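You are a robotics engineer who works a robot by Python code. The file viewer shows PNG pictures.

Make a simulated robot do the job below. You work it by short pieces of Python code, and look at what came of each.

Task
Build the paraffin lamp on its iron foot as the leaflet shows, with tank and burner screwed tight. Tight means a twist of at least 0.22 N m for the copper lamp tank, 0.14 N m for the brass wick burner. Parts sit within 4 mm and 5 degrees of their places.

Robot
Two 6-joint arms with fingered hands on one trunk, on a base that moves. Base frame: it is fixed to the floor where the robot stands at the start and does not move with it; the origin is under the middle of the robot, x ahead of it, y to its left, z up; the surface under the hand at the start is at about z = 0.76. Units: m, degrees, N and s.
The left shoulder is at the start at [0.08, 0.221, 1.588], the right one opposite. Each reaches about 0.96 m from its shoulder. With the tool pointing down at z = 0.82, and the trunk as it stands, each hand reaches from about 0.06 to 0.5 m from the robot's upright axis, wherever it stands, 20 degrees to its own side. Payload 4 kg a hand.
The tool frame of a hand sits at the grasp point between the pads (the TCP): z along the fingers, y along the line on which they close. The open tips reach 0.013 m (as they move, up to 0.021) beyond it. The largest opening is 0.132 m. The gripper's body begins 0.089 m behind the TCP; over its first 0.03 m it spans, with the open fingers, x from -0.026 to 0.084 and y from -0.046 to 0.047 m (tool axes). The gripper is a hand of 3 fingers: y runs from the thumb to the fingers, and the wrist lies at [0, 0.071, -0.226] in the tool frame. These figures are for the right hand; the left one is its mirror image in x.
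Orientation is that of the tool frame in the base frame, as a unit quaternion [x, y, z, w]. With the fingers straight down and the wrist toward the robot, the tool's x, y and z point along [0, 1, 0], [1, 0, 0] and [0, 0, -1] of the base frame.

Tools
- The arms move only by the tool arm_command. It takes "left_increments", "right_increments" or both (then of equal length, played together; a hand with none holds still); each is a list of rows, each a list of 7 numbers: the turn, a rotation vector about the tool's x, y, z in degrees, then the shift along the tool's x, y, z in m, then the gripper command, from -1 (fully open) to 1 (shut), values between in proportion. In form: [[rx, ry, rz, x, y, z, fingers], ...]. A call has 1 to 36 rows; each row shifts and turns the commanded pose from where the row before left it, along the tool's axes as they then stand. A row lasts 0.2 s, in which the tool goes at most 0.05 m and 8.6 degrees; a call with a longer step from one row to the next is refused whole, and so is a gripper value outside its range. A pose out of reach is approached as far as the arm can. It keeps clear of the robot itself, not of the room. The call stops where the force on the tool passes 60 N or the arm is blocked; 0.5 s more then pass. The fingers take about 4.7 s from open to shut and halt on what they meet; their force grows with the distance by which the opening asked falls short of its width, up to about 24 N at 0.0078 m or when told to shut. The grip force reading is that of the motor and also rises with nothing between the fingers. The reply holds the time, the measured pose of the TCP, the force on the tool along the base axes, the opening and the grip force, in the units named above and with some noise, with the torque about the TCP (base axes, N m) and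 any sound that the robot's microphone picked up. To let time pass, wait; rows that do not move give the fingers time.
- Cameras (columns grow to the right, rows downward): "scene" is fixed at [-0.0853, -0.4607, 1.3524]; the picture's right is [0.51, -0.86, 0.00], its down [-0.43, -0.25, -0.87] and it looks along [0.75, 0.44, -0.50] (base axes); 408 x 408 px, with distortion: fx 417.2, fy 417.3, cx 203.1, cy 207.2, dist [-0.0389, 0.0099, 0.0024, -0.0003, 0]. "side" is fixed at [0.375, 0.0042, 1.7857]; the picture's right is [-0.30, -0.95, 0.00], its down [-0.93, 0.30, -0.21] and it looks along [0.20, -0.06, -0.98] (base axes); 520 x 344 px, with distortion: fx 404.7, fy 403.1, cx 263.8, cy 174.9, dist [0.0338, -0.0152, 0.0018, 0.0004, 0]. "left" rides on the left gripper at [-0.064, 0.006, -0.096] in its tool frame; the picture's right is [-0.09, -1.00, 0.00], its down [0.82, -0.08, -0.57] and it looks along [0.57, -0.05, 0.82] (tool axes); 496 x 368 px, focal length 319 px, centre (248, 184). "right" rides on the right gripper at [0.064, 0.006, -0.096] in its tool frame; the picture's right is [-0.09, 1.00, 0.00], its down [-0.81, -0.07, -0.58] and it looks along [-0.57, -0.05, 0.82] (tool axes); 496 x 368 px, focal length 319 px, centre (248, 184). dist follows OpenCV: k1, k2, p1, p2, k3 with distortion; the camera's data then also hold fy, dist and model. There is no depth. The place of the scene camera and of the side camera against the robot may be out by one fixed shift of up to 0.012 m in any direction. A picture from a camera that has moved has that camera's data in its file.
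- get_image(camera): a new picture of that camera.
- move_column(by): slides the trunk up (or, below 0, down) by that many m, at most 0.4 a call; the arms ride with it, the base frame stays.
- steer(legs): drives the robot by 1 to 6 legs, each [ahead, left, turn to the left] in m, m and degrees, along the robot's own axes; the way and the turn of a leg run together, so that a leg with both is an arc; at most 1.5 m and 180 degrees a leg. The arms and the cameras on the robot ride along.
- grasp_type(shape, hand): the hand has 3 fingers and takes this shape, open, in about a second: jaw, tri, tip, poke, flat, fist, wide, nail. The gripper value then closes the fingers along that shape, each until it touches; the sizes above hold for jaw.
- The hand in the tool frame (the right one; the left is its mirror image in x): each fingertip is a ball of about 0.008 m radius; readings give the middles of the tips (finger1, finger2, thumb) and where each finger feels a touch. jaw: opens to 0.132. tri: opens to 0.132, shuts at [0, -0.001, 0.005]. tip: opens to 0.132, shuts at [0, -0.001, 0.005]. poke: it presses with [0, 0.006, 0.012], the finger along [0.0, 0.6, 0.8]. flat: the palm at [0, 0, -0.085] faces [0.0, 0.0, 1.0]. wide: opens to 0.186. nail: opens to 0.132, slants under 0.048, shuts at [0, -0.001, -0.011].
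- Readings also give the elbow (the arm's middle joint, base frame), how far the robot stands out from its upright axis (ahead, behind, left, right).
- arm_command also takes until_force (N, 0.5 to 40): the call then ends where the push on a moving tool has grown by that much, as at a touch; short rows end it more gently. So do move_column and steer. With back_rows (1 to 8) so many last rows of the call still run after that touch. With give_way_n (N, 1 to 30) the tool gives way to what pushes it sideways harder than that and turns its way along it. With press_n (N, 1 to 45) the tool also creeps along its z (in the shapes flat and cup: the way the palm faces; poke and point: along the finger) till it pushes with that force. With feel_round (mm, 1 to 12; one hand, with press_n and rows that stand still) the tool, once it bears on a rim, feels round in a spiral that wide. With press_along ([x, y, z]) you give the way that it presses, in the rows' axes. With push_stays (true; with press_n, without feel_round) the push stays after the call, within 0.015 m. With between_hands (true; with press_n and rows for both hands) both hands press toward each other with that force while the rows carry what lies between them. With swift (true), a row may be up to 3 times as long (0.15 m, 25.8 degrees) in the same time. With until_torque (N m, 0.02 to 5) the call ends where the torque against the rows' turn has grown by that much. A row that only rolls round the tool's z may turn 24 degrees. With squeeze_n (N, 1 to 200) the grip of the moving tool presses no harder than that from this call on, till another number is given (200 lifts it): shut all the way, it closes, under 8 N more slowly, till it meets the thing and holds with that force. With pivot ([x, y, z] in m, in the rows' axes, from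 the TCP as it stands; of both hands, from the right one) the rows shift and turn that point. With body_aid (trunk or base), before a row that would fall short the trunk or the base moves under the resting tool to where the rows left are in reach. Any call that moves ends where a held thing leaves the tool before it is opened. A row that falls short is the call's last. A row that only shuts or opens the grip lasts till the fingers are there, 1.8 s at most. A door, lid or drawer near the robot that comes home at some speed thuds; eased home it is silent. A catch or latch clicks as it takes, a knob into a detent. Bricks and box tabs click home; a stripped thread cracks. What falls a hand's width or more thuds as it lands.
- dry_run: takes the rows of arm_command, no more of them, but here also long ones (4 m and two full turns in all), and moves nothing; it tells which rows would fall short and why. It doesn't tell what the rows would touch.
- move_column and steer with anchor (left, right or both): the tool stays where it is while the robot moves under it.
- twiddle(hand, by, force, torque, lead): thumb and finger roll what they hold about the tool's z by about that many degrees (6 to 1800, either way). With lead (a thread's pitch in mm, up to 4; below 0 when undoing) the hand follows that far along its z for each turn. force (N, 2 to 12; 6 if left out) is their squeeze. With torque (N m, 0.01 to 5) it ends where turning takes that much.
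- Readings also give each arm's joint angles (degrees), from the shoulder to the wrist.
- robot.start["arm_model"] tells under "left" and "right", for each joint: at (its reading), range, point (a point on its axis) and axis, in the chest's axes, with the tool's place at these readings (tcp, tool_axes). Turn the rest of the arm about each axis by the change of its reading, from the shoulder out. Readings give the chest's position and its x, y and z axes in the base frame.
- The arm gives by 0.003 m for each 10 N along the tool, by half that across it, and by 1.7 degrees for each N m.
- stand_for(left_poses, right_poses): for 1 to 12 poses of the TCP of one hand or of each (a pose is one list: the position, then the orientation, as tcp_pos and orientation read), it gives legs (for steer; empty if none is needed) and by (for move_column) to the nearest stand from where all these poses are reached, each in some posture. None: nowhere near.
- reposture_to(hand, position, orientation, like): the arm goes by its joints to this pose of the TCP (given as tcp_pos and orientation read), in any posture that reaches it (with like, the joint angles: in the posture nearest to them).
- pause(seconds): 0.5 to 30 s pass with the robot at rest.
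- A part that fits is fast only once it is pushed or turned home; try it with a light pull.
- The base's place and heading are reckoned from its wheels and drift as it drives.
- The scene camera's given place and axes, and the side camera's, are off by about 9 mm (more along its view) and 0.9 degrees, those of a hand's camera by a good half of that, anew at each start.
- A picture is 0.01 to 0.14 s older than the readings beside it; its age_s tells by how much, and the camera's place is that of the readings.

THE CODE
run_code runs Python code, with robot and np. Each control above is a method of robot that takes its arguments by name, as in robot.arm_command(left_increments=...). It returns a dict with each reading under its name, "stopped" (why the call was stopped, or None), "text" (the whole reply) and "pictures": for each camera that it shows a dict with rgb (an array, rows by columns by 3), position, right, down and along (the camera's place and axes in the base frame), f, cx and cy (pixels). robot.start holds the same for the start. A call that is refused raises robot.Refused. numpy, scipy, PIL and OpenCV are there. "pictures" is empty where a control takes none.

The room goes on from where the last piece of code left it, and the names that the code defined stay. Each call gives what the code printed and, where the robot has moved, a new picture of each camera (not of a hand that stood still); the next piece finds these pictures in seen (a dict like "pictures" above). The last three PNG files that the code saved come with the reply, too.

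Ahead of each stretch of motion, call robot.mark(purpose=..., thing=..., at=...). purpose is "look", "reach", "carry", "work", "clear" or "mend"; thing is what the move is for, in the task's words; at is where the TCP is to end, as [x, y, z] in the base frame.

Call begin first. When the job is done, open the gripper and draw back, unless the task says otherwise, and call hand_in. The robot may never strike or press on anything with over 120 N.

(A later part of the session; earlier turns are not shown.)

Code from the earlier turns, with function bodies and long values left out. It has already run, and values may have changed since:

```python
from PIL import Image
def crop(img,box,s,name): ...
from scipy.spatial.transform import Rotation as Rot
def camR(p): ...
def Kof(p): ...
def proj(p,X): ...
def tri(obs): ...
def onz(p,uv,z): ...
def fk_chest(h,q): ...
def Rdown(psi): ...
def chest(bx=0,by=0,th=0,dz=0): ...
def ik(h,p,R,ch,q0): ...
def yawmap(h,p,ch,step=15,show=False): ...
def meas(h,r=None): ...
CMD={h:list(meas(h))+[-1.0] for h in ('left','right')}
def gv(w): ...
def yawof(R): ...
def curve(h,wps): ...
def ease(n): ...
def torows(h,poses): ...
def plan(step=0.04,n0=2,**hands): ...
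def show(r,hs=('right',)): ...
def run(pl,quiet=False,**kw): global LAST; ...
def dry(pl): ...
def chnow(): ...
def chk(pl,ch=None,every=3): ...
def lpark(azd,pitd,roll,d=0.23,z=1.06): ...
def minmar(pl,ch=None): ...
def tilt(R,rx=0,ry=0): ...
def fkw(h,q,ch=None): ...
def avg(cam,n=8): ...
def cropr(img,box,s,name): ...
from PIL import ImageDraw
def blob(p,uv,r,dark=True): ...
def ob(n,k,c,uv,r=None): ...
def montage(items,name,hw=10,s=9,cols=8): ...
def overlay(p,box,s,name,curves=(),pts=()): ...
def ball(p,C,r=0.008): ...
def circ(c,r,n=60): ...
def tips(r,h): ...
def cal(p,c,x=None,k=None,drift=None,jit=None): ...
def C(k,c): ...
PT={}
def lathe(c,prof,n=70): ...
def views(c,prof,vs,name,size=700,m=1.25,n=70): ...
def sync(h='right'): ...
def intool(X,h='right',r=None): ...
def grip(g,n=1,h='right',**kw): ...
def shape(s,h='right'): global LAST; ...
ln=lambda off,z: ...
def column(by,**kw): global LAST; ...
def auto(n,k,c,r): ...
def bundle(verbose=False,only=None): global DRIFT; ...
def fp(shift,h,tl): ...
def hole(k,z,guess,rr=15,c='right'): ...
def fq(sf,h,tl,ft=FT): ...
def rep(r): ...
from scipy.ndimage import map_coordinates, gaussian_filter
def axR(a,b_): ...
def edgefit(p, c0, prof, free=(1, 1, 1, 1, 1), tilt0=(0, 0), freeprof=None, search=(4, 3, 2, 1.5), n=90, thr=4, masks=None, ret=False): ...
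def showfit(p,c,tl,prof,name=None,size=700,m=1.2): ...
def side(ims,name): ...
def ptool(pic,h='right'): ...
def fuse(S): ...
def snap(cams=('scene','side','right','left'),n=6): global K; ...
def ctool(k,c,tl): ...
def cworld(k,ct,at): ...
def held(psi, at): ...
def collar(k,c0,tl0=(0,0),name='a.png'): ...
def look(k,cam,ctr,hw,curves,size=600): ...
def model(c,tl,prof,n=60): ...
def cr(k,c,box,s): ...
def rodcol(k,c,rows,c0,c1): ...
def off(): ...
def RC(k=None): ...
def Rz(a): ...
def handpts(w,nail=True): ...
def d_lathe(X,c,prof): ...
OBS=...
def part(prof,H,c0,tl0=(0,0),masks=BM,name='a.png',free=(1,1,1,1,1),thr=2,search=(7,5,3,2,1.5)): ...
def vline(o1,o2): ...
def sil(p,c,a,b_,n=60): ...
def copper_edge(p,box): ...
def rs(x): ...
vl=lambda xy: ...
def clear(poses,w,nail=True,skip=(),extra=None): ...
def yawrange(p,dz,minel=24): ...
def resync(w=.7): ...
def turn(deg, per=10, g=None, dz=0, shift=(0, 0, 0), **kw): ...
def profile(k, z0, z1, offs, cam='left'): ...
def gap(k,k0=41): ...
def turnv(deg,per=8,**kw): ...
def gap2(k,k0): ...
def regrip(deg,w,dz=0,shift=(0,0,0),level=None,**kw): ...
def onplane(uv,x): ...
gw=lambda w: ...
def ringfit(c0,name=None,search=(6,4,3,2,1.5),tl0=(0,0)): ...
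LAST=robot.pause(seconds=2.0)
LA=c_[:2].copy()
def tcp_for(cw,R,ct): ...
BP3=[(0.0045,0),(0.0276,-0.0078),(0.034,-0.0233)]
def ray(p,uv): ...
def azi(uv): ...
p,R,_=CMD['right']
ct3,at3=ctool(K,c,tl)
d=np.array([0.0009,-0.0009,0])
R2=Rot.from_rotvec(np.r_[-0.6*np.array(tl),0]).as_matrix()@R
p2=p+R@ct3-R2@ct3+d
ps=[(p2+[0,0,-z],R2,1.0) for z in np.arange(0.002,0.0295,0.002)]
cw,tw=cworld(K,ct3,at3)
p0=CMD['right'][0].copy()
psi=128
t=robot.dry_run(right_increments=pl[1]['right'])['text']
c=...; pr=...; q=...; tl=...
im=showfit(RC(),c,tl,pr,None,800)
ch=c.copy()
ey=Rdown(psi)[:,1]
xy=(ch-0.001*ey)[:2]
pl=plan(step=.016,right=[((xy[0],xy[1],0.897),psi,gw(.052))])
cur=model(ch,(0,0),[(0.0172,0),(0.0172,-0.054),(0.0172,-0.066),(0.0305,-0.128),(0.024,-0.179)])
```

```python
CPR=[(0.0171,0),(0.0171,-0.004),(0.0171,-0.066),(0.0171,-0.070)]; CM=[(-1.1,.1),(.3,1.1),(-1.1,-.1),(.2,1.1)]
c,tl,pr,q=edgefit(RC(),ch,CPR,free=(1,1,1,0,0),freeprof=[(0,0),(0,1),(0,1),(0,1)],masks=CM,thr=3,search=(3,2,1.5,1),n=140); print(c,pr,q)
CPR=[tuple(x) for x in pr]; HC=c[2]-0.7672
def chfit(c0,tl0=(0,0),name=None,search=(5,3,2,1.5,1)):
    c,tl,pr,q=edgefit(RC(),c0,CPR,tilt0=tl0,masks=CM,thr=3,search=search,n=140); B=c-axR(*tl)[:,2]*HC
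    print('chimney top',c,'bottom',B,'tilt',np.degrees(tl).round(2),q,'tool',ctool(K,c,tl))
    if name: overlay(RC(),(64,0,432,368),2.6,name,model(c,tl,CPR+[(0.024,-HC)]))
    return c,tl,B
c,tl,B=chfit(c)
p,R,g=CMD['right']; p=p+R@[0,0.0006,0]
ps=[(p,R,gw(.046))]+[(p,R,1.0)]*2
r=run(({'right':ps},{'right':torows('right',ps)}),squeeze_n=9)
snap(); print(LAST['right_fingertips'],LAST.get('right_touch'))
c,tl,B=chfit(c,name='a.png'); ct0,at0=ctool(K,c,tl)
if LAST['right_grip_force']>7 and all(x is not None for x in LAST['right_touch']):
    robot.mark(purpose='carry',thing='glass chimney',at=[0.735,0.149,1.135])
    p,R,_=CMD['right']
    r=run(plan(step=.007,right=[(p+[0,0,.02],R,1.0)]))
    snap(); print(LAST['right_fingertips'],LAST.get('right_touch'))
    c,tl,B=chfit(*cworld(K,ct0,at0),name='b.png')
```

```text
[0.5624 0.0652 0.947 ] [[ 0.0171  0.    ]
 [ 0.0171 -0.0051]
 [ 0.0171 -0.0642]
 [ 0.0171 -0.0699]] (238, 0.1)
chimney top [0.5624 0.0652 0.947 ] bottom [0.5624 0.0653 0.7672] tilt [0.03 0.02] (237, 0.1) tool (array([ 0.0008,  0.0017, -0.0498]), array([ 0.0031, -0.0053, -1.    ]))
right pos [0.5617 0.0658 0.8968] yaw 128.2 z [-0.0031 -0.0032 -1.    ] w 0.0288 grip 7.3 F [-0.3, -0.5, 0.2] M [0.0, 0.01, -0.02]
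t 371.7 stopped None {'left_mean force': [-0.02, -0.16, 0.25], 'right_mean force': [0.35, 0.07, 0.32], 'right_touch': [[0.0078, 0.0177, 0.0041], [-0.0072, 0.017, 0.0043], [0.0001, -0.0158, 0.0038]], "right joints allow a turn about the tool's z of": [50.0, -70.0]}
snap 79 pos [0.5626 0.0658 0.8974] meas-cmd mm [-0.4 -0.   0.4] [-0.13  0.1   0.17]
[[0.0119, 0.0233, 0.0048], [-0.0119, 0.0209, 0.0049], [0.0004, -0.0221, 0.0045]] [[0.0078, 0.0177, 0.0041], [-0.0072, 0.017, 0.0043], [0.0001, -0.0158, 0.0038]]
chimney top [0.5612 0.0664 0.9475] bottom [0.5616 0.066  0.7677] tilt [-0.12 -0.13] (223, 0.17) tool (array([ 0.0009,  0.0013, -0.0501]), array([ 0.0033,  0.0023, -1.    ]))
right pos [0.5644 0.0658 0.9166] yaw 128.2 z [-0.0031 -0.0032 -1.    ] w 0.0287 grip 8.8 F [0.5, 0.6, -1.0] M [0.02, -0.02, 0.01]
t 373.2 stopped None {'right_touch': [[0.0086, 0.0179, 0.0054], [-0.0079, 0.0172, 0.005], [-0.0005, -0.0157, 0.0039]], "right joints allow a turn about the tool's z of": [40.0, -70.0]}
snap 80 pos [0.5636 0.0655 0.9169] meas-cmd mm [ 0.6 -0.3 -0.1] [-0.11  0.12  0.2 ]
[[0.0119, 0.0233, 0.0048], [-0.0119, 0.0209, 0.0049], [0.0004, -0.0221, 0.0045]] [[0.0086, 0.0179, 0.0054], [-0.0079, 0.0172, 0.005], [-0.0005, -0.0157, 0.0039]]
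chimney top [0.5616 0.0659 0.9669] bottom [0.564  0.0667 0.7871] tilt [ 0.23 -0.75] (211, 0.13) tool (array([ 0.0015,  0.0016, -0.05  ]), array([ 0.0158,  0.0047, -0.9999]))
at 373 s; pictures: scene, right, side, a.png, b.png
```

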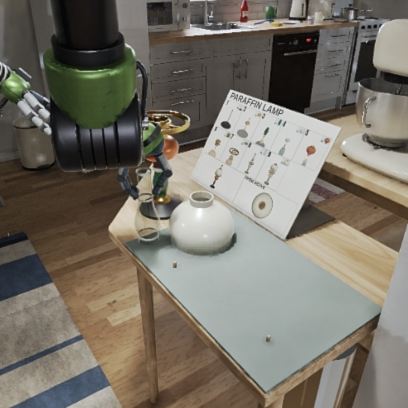

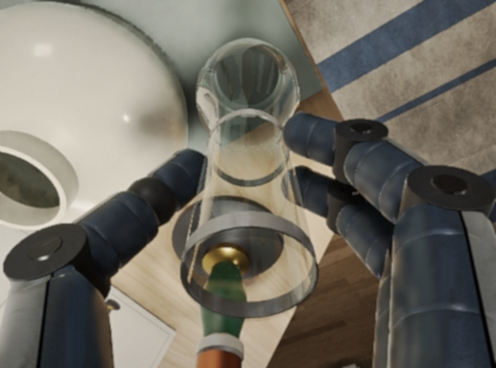

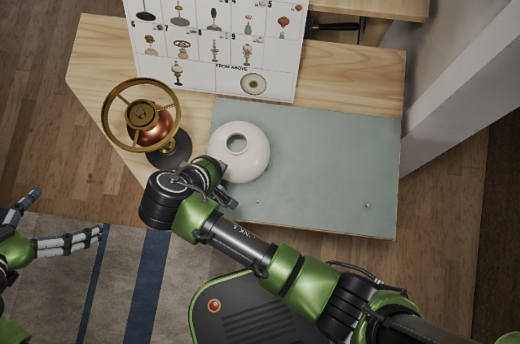

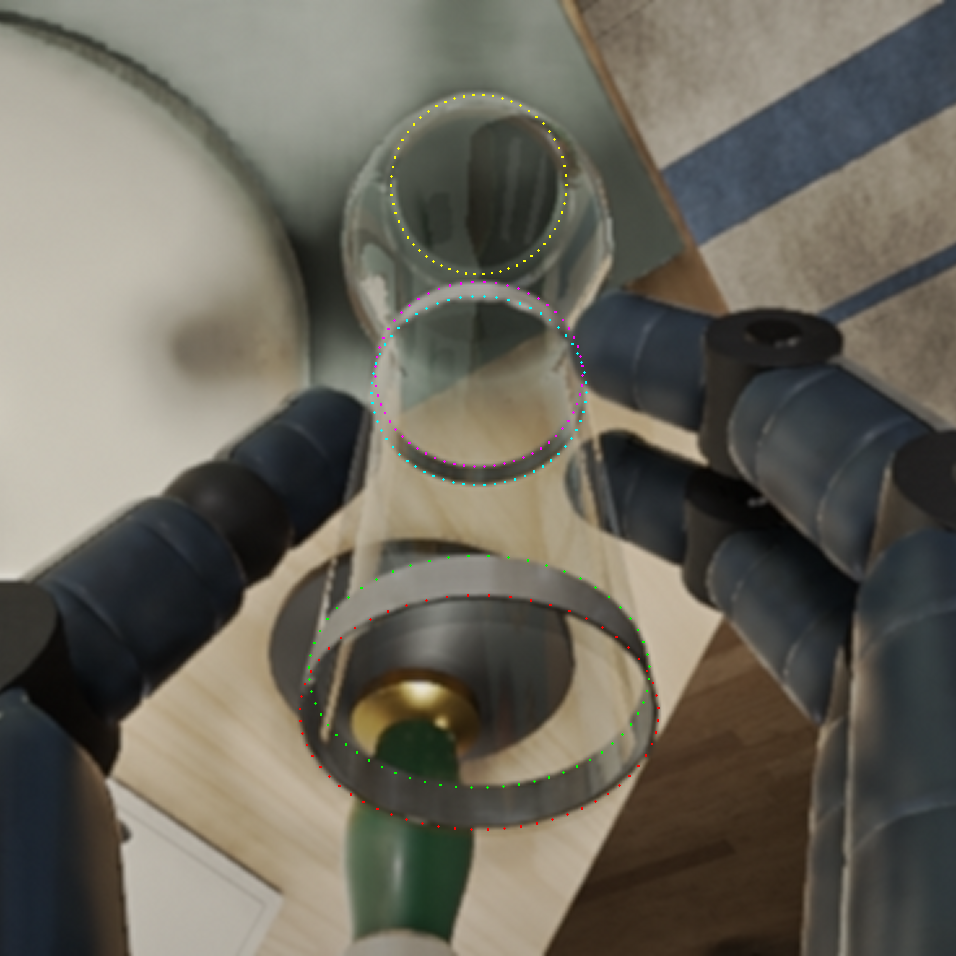

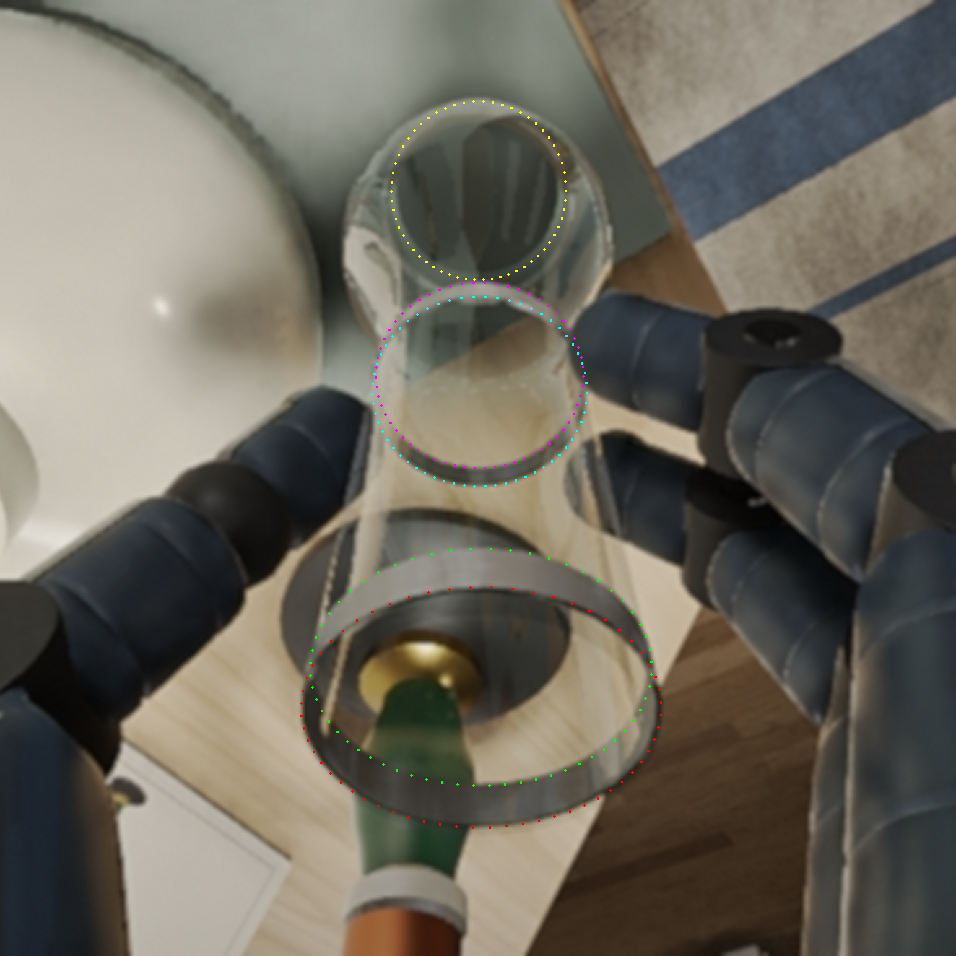

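```python
ct1,at1=ctool(K,c,tl); bt=ct1-at1*HC; print(bt, LAST['trunk travel left (down, up)'])
def marg(p,psi,dz):
    ch_=chnow(); ch_=(ch_[0]+[0,0,dz],ch_[1]); q,e,m=ik('right',np.array(p,float),Rdown(psi) if np.isscalar(psi) else psi,ch_,np.array([-36,35,0,54,-38,-91,-85.])); return (round(float(m)) if e<1e-3 else None),round(float(q[3]))
for dz in (0,.03):
    print('dz',dz)
    for p in [(0.563,0.066,1.0),(0.57,0.07,1.1),(0.60,0.085,1.16),(0.66,0.115,1.18),(0.734,0.15,1.18),(0.734,0.15,1.135),(0.734,0.15,1.21),(0.659,-0.021,0.88),(0.659,-0.021,1.1),(0.659,-0.021,1.25),(0.68,0.03,1.32),(0.734,0.15,1.32),(0.734,0.15,1.12)]:
        print(p,[(s,marg(p,s,dz)[0]) for s in range(115,200,10)],marg(p,150,dz)[1])
```

```text
[-0.0014  0.0007  0.1298] [-0.806, 0.034]
dz 0
(0.563, 0.066, 1.0) [(115, 4), (125, 10), (135, 16), (145, 22), (155, 29), (165, 34), (175, 36), (185, 25), (195, 13)] 105
(0.57, 0.07, 1.1) [(115, -7), (125, -1), (135, 4), (145, 10), (155, 15), (165, 20), (175, 25), (185, 19), (195, 9)] 116
(0.6, 0.085, 1.16) [(115, -11), (125, -6), (135, -1), (145, 4), (155, 9), (165, 13), (175, 17), (185, 15), (195, 6)] 116
(0.66, 0.115, 1.18) [(115, -9), (125, -3), (135, 2), (145, 6), (155, 11), (165, 15), (175, 18), (185, 14), (195, 6)] 104
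(0.734, 0.15, 1.18) [(115, -1), (125, 4), (135, 9), (145, 13), (155, 18), (165, 22), (175, 24), (185, 15), (195, 6)] 85
(0.734, 0.15, 1.135) [(115, 3), (125, 8), (135, 13), (145, 18), (155, 23), (165, 27), (175, 27), (185, 17), (195, 7)] 82
(0.734, 0.15, 1.21) [(115, -4), (125, 1), (135, 6), (145, 10), (155, 15), (165, 18), (175, 22), (185, 14), (195, 5)] 87
(0.659, -0.021, 0.88) [(115, 32), (125, 38), (135, 44), (145, 50), (155, 51), (165, 39), (175, 26), (185, 10), (195, -6)] 78
(0.659, -0.021, 1.1) [(115, 4), (125, 10), (135, 15), (145, 20), (155, 24), (165, 23), (175, 13), (185, 3), (195, -7)] 112
(0.659, -0.021, 1.25) [(115, -11), (125, -7), (135, -3), (145, 0), (155, 3), (165, 6), (175, 6), (185, -1), (195, -8)] 122
(0.68, 0.03, 1.32) [(115, -16), (125, -12), (135, -9), (145, -6), (155, -3), (165, -1), (175, 0), (185, 1), (195, -5)] 115
(0.734, 0.15, 1.32) [(115, -12), (125, -7), (135, -3), (145, 1), (155, 4), (165, 7), (175, 9), (185, 10), (195, 3)] 90
(0.734, 0.15, 1.12) [(115, 5), (125, 10), (135, 15), (145, 20), (155, 25), (165, 29), (175, 28), (185, 18), (195, 8)] 81
dz 0.03
(0.563, 0.066, 1.0) [(115, 8), (125, 14), (135, 20), (145, 26), (155, 33), (165, 39), (175, 38), (185, 27), (195, 15)] 101
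(0.57, 0.07, 1.1) [(115, -4), (125, 2), (135, 8), (145, 14), (155, 19), (165, 25), (175, 29), (185, 21), (195, 10)] 113
(0.6, 0.085, 1.16) [(115, -8), (125, -3), (135, 3), (145, 8), (155, 13), (165, 17), (175, 21), (185, 17), (195, 7)] 113
(0.66, 0.115, 1.18) [(115, -6), (125, 0), (135, 5), (145, 10), (155, 14), (165, 19), (175, 22), (185, 16), (195, 7)] 102
(0.734, 0.15, 1.18) [(115, 2), (125, 7), (135, 12), (145, 17), (155, 21), (165, 25), (175, 26), (185, 16), (195, 7)] 83
(0.734, 0.15, 1.135) [(115, 6), (125, 11), (135, 17), (145, 22), (155, 26), (165, 31), (175, 28), (185, 19), (195, 8)] 79
(0.734, 0.15, 1.21) [(115, -1), (125, 4), (135, 9), (145, 13), (155, 18), (165, 22), (175, 24), (185, 15), (195, 6)] 85
(0.659, -0.021, 0.88) [(115, 36), (125, 42), (135, 48), (145, 54), (155, 55), (165, 43), (175, 28), (185, 12), (195, -6)] 71
(0.659, -0.021, 1.1) [(115, 7), (125, 13), (135, 19), (145, 24), (155, 29), (165, 24), (175, 14), (185, 4), (195, -7)] 108
(0.659, -0.021, 1.25) [(115, -8), (125, -4), (135, 0), (145, 4), (155, 7), (165, 10), (175, 8), (185, 0), (195, -7)] 121
(0.68, 0.03, 1.32) [(115, -14), (125, -10), (135, -6), (145, -3), (155, 0), (165, 2), (175, 4), (185, 2), (195, -4)] 115
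(0.734, 0.15, 1.32) [(115, -10), (125, -5), (135, -1), (145, 3), (155, 7), (165, 10), (175, 13), (185, 11), (195, 3)] 90
(0.734, 0.15, 1.12) [(115, 8), (125, 13), (135, 18), (145, 23), (155, 28), (165, 33), (175, 29), (185, 19), (195, 9)] 77
at 373 s; pictures: none, as the robot has not moved
```

```python
resync()
psi=158; Rr=held(psi,at1)
ex=np.array([np.r_[bt+at1*h+[r_*np.cos(a),r_*np.sin(a),0],.001] for h,r_ in [(0,.025),(.05,.031),(.1,.018)] for a in np.linspace(0,6.28,16)])
wps=[((0.566,0.070,0.89),held(142,at1)),((0.595,0.085,1.00),held(155,at1)),((0.665,0.117,1.052),Rr),((LA[0]-.002,LA[1]-0.001,1.047),Rr),((LA[0],LA[1],1.029),Rr)]
pl=plan(step=.026,right=[(tcp_for(w,R,bt),R,1.0) for w,R in wps]); print(minmar(pl),clear(pl[0]['right'],.03,nail=False,extra=ex,skip=('chim',)),clear(pl[0]['right'][:-3],.03,nail=False,extra=ex,skip=('chim',)))
t=robot.dry_run(right_increments=pl[1]['right'])['text']; print(t)
LT=np.vstack([tips(LAST,'left'),C(K,'left')['position']])
H=np.vstack([handpts(.03,False),ex]); print('left hand',min(np.linalg.norm((p+H[:,:3]@R.T)[:,None]-LT[None],axis=2).min() for p,R,_ in pl[0]['right']))
```

```text
[('right', 21, np.float64(10.2), np.float64(0.0), array([ -36.,   33.,    0.,   85.,  -34.,  -94., -132.]))] {'shade': 26, 'lamp': 6, 'ring': 12, 'leaflet': 243, 'wall': 448} {'shade': 26, 'lamp': 22, 'ring': 22, 'leaflet': 243, 'wall': 448}
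every row is in reach
right fingertips at the last pose, as now bent (base frame): [[0.709, 0.147, 1.155], [0.72, 0.168, 1.154], [0.755, 0.141, 1.155]]
left hand 0.1644791747056465
at 373 s; pictures: scene, side
```

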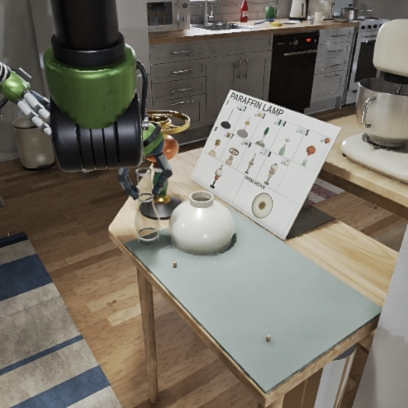

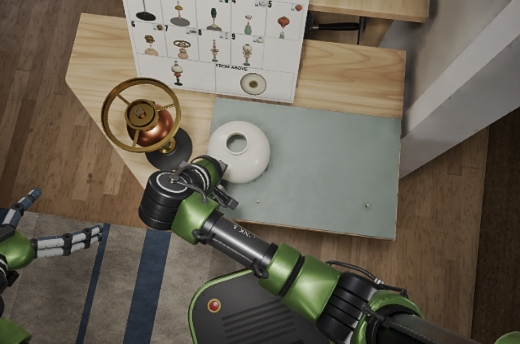

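```python
wps[1]=((0.587,0.081,1.005),held(155,at1)); wps[2]=((0.660,0.114,1.056),Rr)
pl=plan(step=.026,right=[(tcp_for(w,R,bt),R,1.0) for w,R in wps]); print(minmar(pl),clear(pl[0]['right'][:-3],.03,nail=False,extra=ex,skip=('chim',)))
r=run(pl); snap(n=10); print(LAST['right_fingertips'],LAST.get('right_touch'))
c,tl,B=chfit(*cworld(K,ct1,at1))
cur=model(c,tl,[(0.0245,-HC)])+model(np.r_[LA,1.0275],(0,0),BP3[:2]+[(0.08,-0.0115),(0.0336,-0.015)],100)
side([look(K,'right',B,0.09,cur,900),look(K,'left',B,0.06,[],900)],'c.png')
side([look(K,'scene',B,0.09,[],900),look(K,'left',B+[0,0,.05],0.12,cur,900)],'a.png')
```

```text
[('right', 22, np.float64(9.2), np.float64(0.0), array([ -36.,   33.,    0.,   85.,  -34.,  -94., -132.]))] {'shade': 26, 'lamp': 23, 'ring': 31, 'leaflet': 243, 'wall': 447}
right pos [0.7346 0.1503 1.1594] yaw 158.1 z [-0.0121 -0.0106 -0.9999] w 0.0287 grip 9.0 F [0.1, 0.2, -2.4] M [0.01, -0.02, 0.01]
t 378.4 stopped None {'right_touch': [[0.0082, 0.0188, 0.0049], [-0.0085, 0.0166, 0.0055], [-0.0009, -0.016, 0.0036]], "right joints allow a turn about the tool's z of": [40.0, -40.0]}
snap 81 pos [0.7351 0.1502 1.1589] meas-cmd mm [-0.7  0.4  0.1] [0.18 0.06 0.01]
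[[0.0119, 0.0233, 0.0048], [-0.0119, 0.0209, 0.0049], [0.0004, -0.0221, 0.0045]] [[0.0082, 0.0188, 0.0049], [-0.0085, 0.0166, 0.0055], [-0.0009, -0.016, 0.0036]]
chimney top [0.7335 0.1498 1.2089] bottom [0.7344 0.1497 1.029 ] tilt [-0.01 -0.31] (204, 0.26) tool (array([ 0.0016,  0.0017, -0.0499]), array([ 0.0151,  0.0119, -0.9998]))
at 378 s; pictures: scene, right, side, c.png, a.png
```

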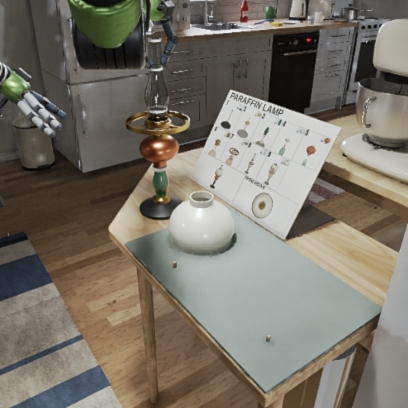

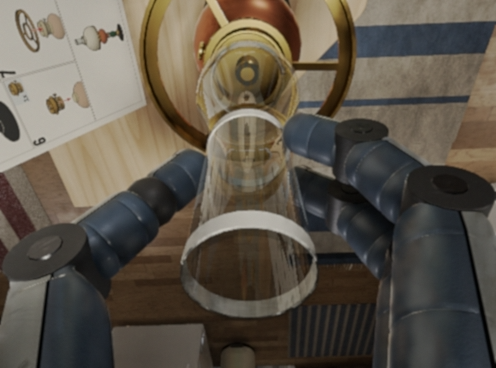

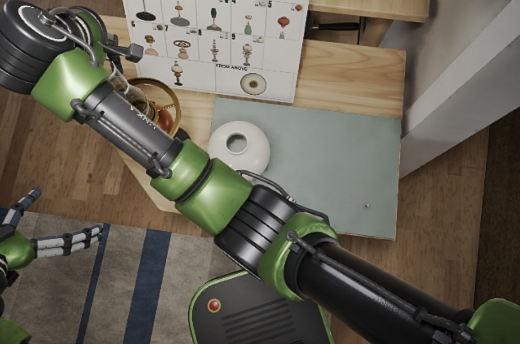

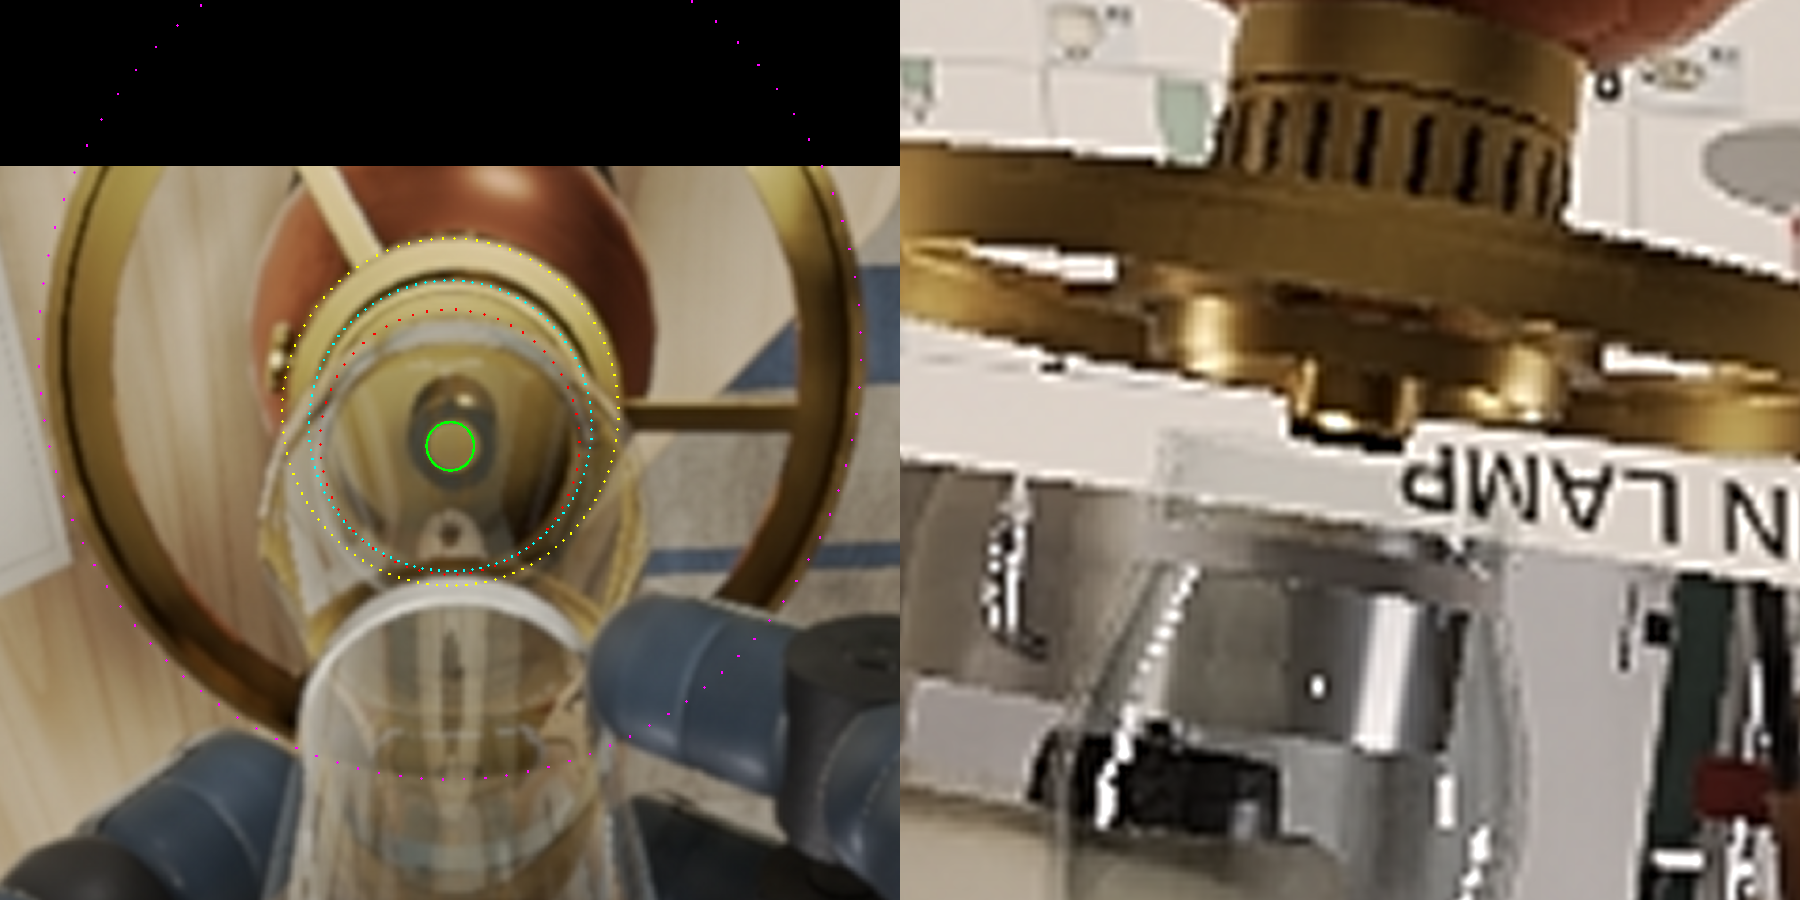

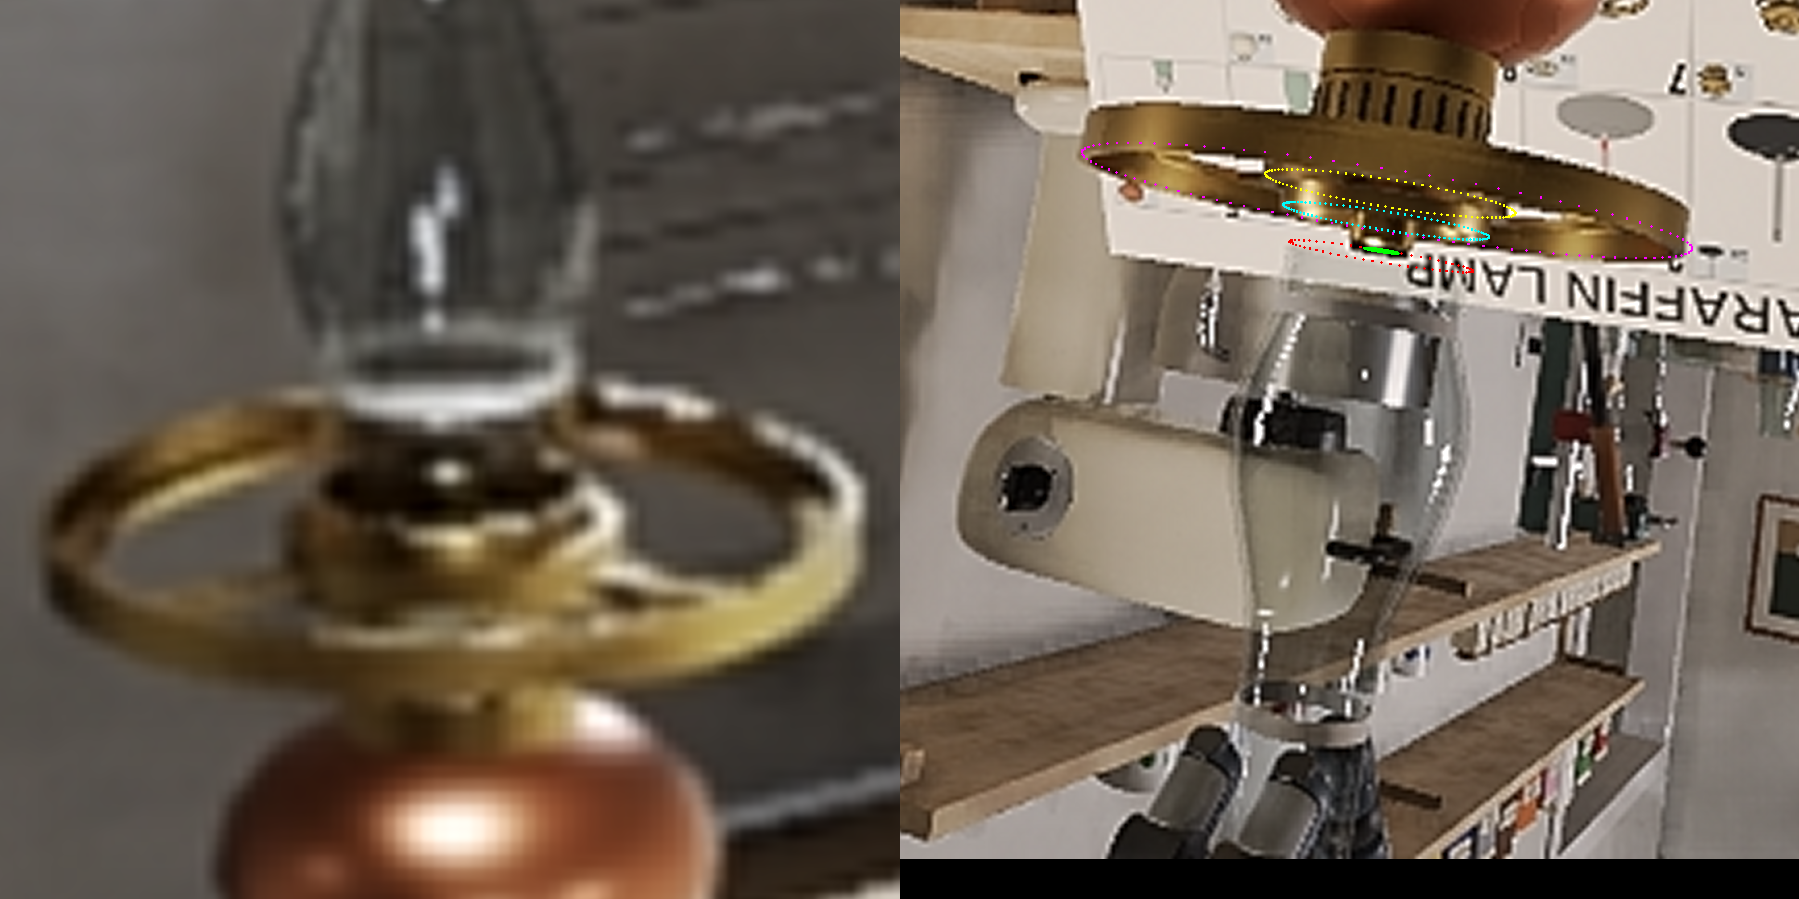

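```python
def rect(k,cam,ctr,hw,z0,z1,res=0.00012,ref=None):
    p=C(k,cam); v=np.r_[ctr[:2]-p['position'][:2],0]; v/=np.linalg.norm(v); e=np.array([-v[1],v[0],0])
    s=np.arange(-hw,hw+1e-9,res); z=np.arange(z1,z0,-res); S,Z=np.meshgrid(s,z)
    X=np.r_[ctr[:2],0]+S[...,None]*e+Z[...,None]*np.array([0,0,1.]); u=proj(p,X.reshape(-1,3)).reshape(*S.shape,2)-.5
    I=np.stack([map_coordinates(p['f32'][...,c_],[u[...,1],u[...,0]],order=3,mode='nearest') for c_ in range(3)],-1)
    return I,s,z,e
def grid(I,s,z,ds=.01):
    im=Image.fromarray(np.clip(I,0,255).astype(np.uint8)); d=ImageDraw.Draw(im); res=s[1]-s[0]
    for x in np.arange(-.2,.2001,ds):
        for zz in np.arange(.7,1.4,ds):
            X=(x-s[0])/res; Y=(z[0]-zz)/res; d.ellipse((X-1.2,Y-1.2,X+1.2,Y+1.2),fill='red' if abs(x)<1e-6 else 'cyan')
            if abs(x-round(s[0]/ds+.6)*ds)<1e-6: d.text((X+3,Y-5),'%.2f'%zz,fill='lime')
    return im
I,s,z,eL=rect(K,'left',LA,.05,0.975,1.09); I0,_,_,_=rect(80,'left',LA,.05,0.975,1.09); print(eL)
side([grid(I,s,z),grid(128+4*(I-I0),s,z)],'b.png')
I2,s2,z2,eS=rect(K,'scene',LA,.05,0.975,1.09); I20,_,_,_=rect(75,'scene',LA,.05,0.975,1.09); print(eS)
p=RC(); R=Rdown(158); xs=np.arange(-.05,.05,.00012); Xg,Yg=np.meshgrid(xs,xs)
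X=np.r_[LA,1.029]+Xg[...,None]*R[:,1]-Yg[...,None]*R[:,0]; u=proj(p,X.reshape(-1,3)).reshape(*Xg.shape,2)-.5
J=np.stack([map_coordinates(p['f32'][...,c_],[u[...,1],u[...,0]],order=3,mode='nearest') for c_ in range(3)],-1)
side([grid(I2*1.6,s2,z2),grid(J,xs,1.0-xs)],'c.png')
```

```text
[0.752  0.6591 0.    ]
[-0.5975  0.8018  0.    ]
at 378 s; pictures: b.png, c.png
```

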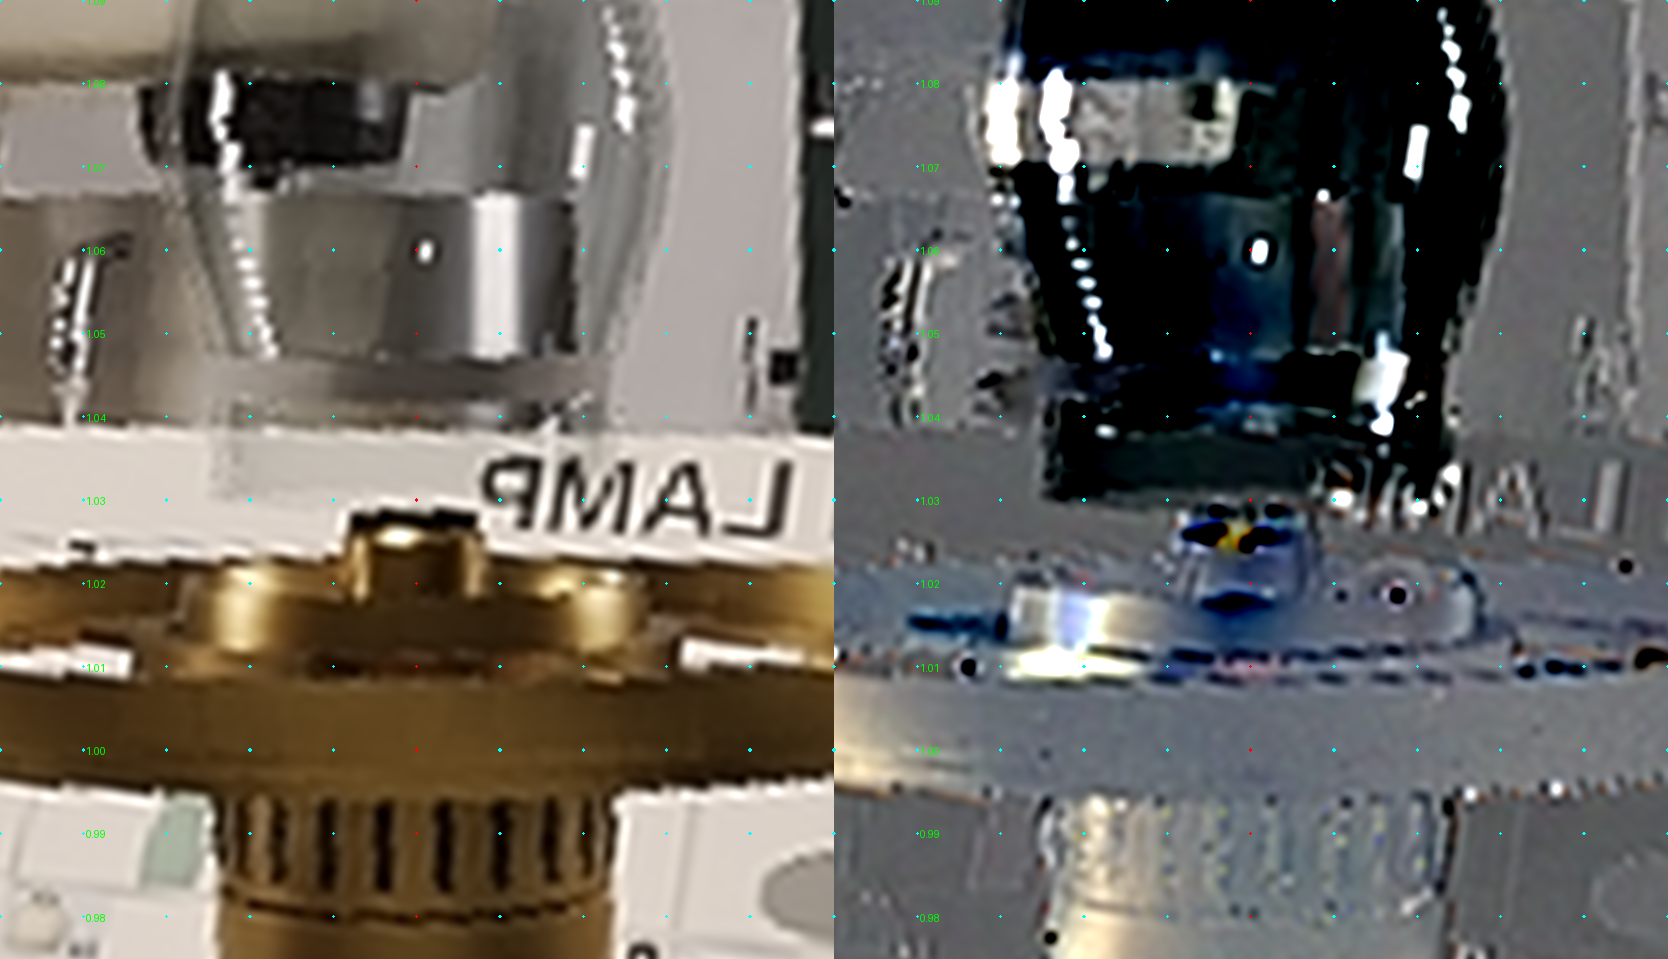

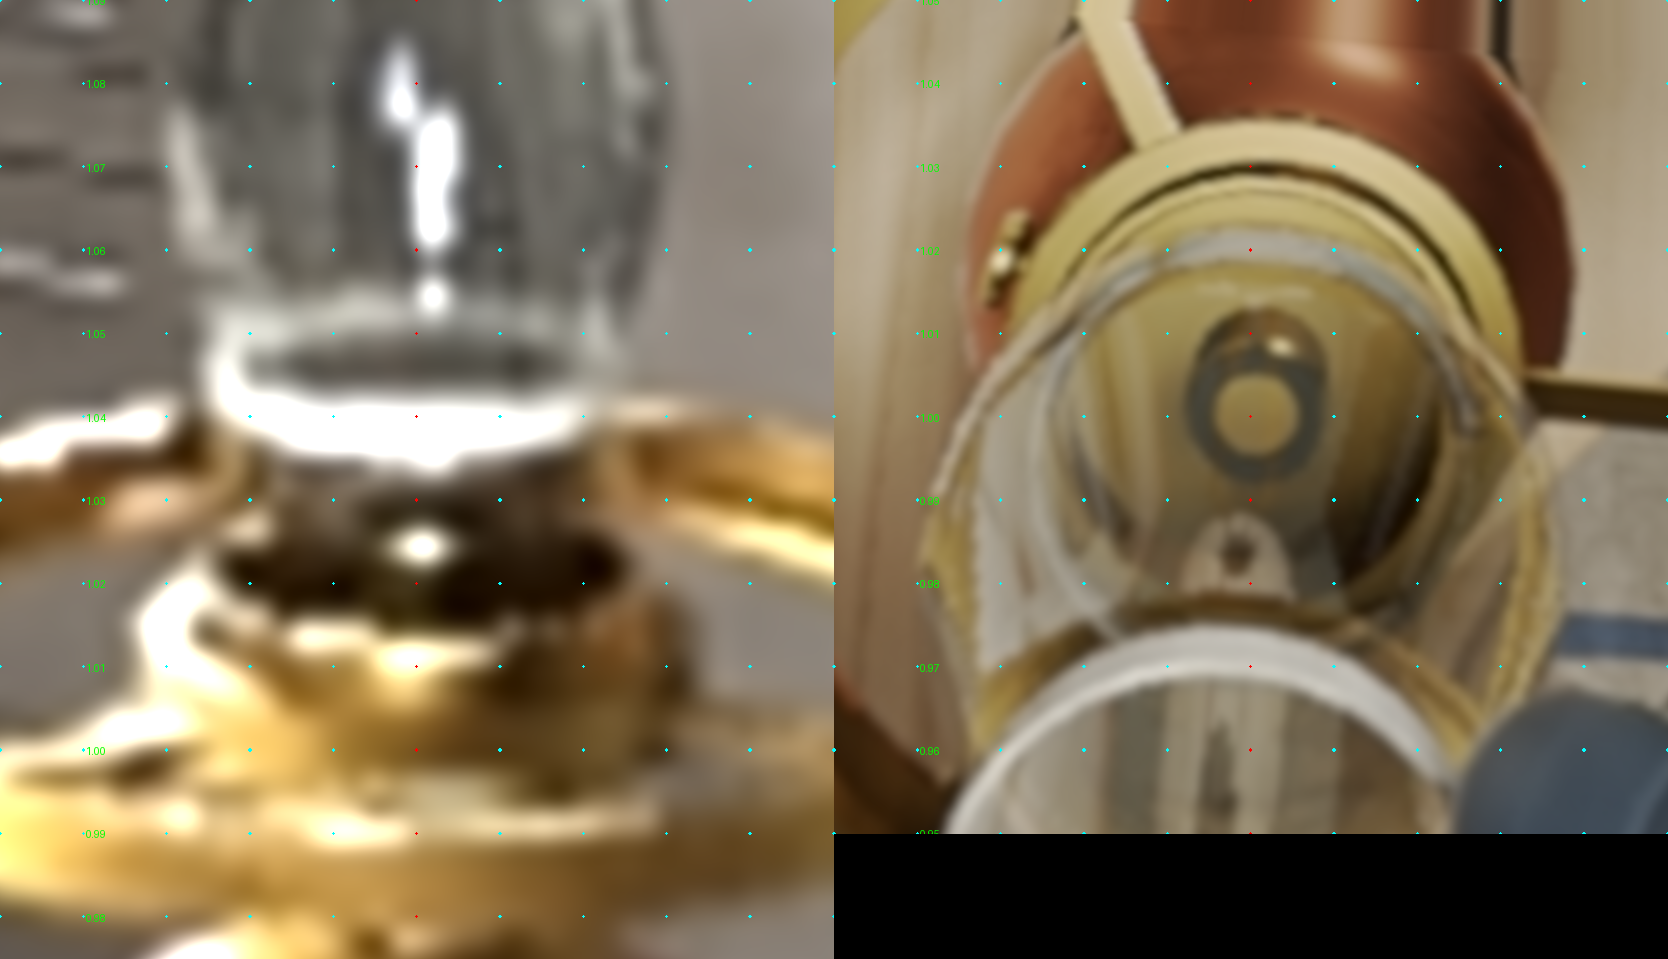

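```python
ct2,at2=ctool(K,c,tl)
p,R,_=CMD['right']; p2=p+[-0.0001,0.0007,0]
ps=[(p2+[0,0,-z],R,1.0) for z in np.arange(0.002,0.0305,0.002)]
r=run(({'right':ps},{'right':torows('right',ps)}),until_force=3.0)
snap(); print(LAST['right_fingertips'],LAST.get('right_touch'))
c,tl,B=chfit(*cworld(K,ct2,at2))
I,s,z,eL=rect(K,'left',LA,.06,0.975,1.12,res=.00016)
side([grid(I,s,z),look(K,'right',B,0.09,[],900)],'a.png')
```

```text
right pos [0.7347 0.1496 1.1492] yaw 158.1 z [-0.0127 -0.0134 -0.9998] w 0.0292 grip 9.1 F [0.0, 0.2, 0.0] M [0.0, -0.02, 0.0]
t 380.5 stopped stopped in row 8 (right hand): the force on the tool changed by as much as was asked; the commanded pose now lies on the row's line, as far along as the tool got {'right_touch': [[0.0082, 0.0183, 0.0046], [-0.0086, 0.0174, 0.0048], [-0.0004, -0.0159, 0.0038]], "right joints allow a turn about the tool's z of": [40.0, -40.0], 'stopped in row 8 (right hand)': "the force on the tool changed by as much as was asked; the commanded pose now lies on the row's line, as far along as the tool got"}
snap 82 pos [0.7348 0.1496 1.1494] meas-cmd mm [ 0.1 -0.   0.2] [ 0.14 -0.05 -0.06]
[[0.0119, 0.0233, 0.0048], [-0.0119, 0.0209, 0.0049], [0.0003, -0.0222, 0.0038]] [[0.0082, 0.0183, 0.0046], [-0.0086, 0.0174, 0.0048], [-0.0004, -0.0159, 0.0038]]
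chimney top [0.7337 0.1494 1.1995] bottom [0.7332 0.1489 1.0197] tilt [-0.14  0.17] (207, 0.33) tool (array([ 0.0013,  0.0013, -0.0501]), array([ 0.0112,  0.005 , -0.9999]))
at 381 s; pictures: scene, right, side, a.png
```

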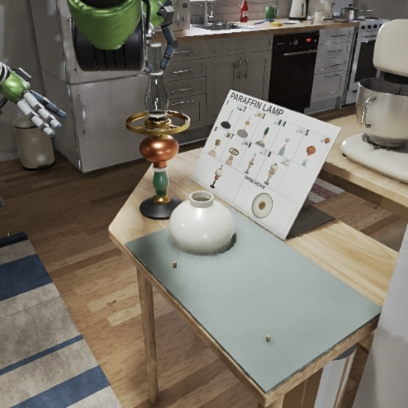

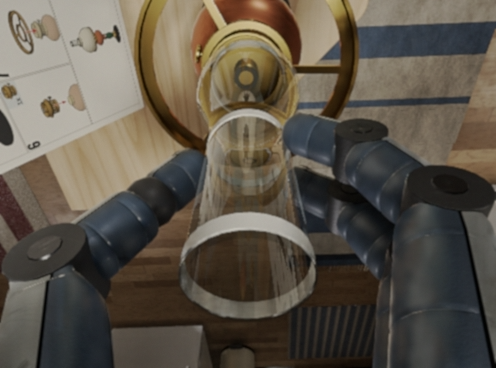

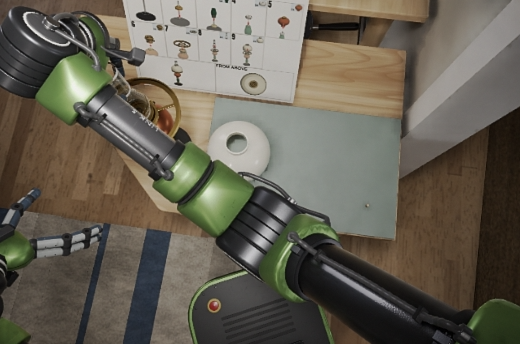

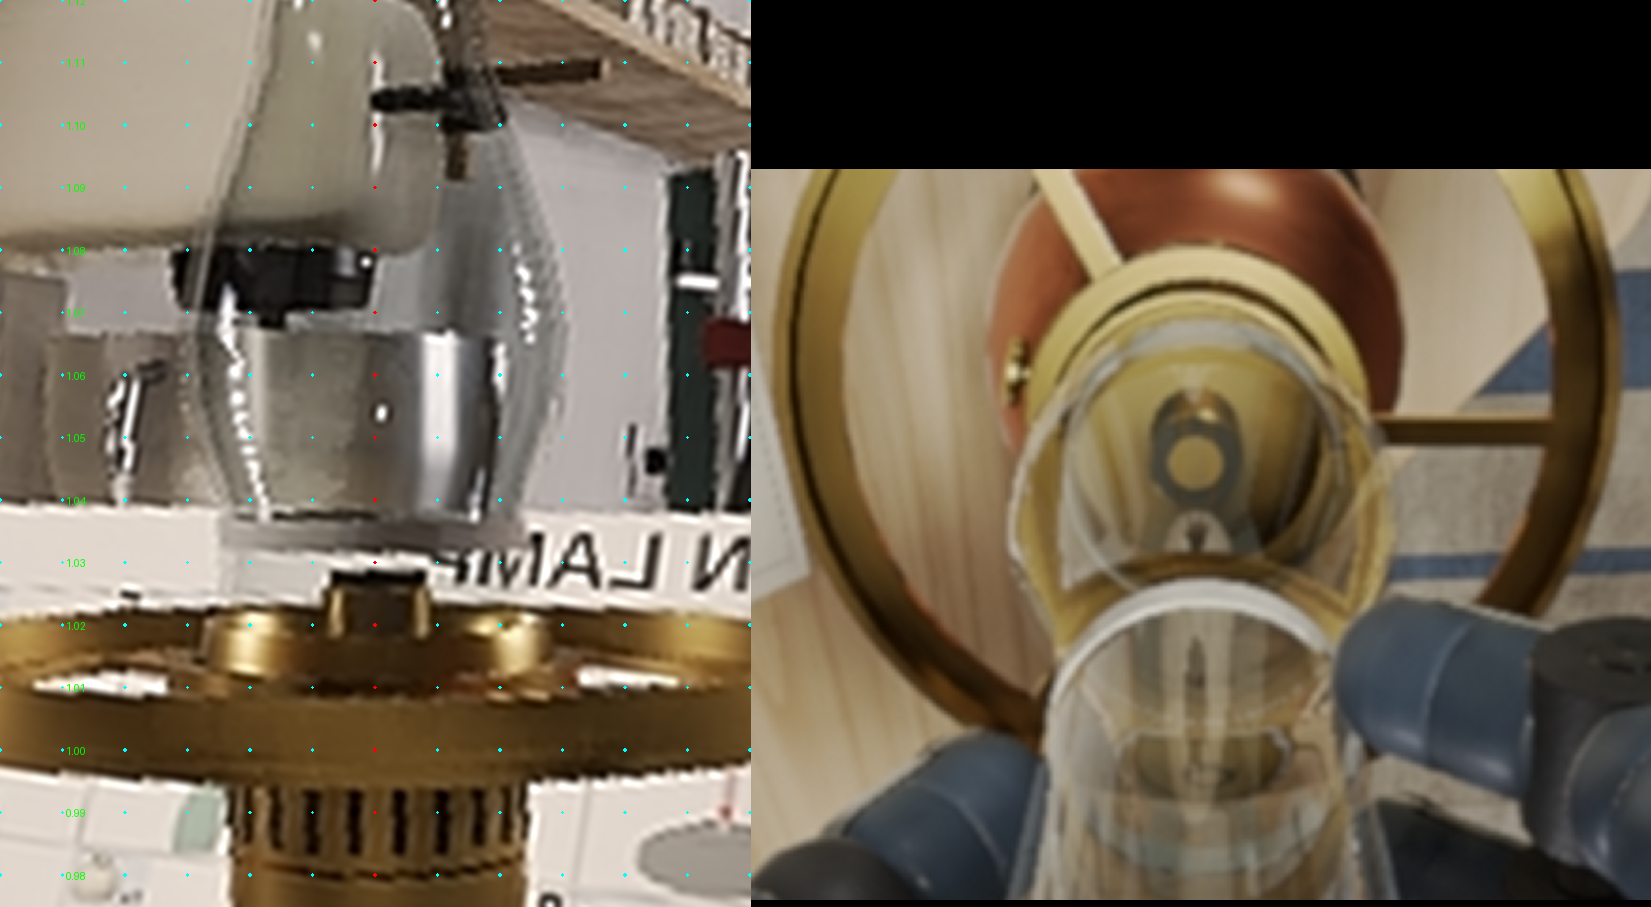

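```python
def lampfit():
    b,_,_,q=edgefit(RC(),np.r_[LA,1.0275],[(0.0047,0)],free=(1,1,0,0,0),thr=3,search=(3,2,1.5)); 
    b2,_,_,q2=edgefit(RC(),np.r_[LA,1.0045],[(0.080,0.0115),(0.0336,0.008)],free=(1,1,1,0,0),masks=[(-.7,1.1),(0.2,1.1)],thr=3,search=(3,2,1.5),n=140); print('wick',b,q,'ring',b2,q2); return b,b2
b,b2=lampfit(); print((B-b)*1e3)
p=RC(); R=Rdown(158); xs=np.arange(-.05,.05,.00012); Xg,Yg=np.meshgrid(xs,xs)
X=np.r_[LA,1.0275]+Xg[...,None]*R[:,1]-Yg[...,None]*R[:,0]; u=proj(p,X.reshape(-1,3)).reshape(*Xg.shape,2)-.5
J=np.stack([map_coordinates(p['f32'][...,c_],[u[...,1],u[...,0]],order=3,mode='nearest') for c_ in range(3)],-1)
I2,s2,z2,eS=rect(K,'scene',LA,.05,0.975,1.09)
side([grid(I2*1.3,s2,z2),look(K,'right',B,0.05,model(c,tl,[(0.024,-HC+.0115),(0.024,-HC+.017),(0.0306,-HC+0.046)]),900)],'b.png')
```

```text
wick [0.7343 0.1486 1.0275] (90, 0.22) ring [0.7338 0.1487 1.0041] (113, 0.11)
[-1.1283  0.3209 -7.7909]
at 381 s; pictures: b.png
```

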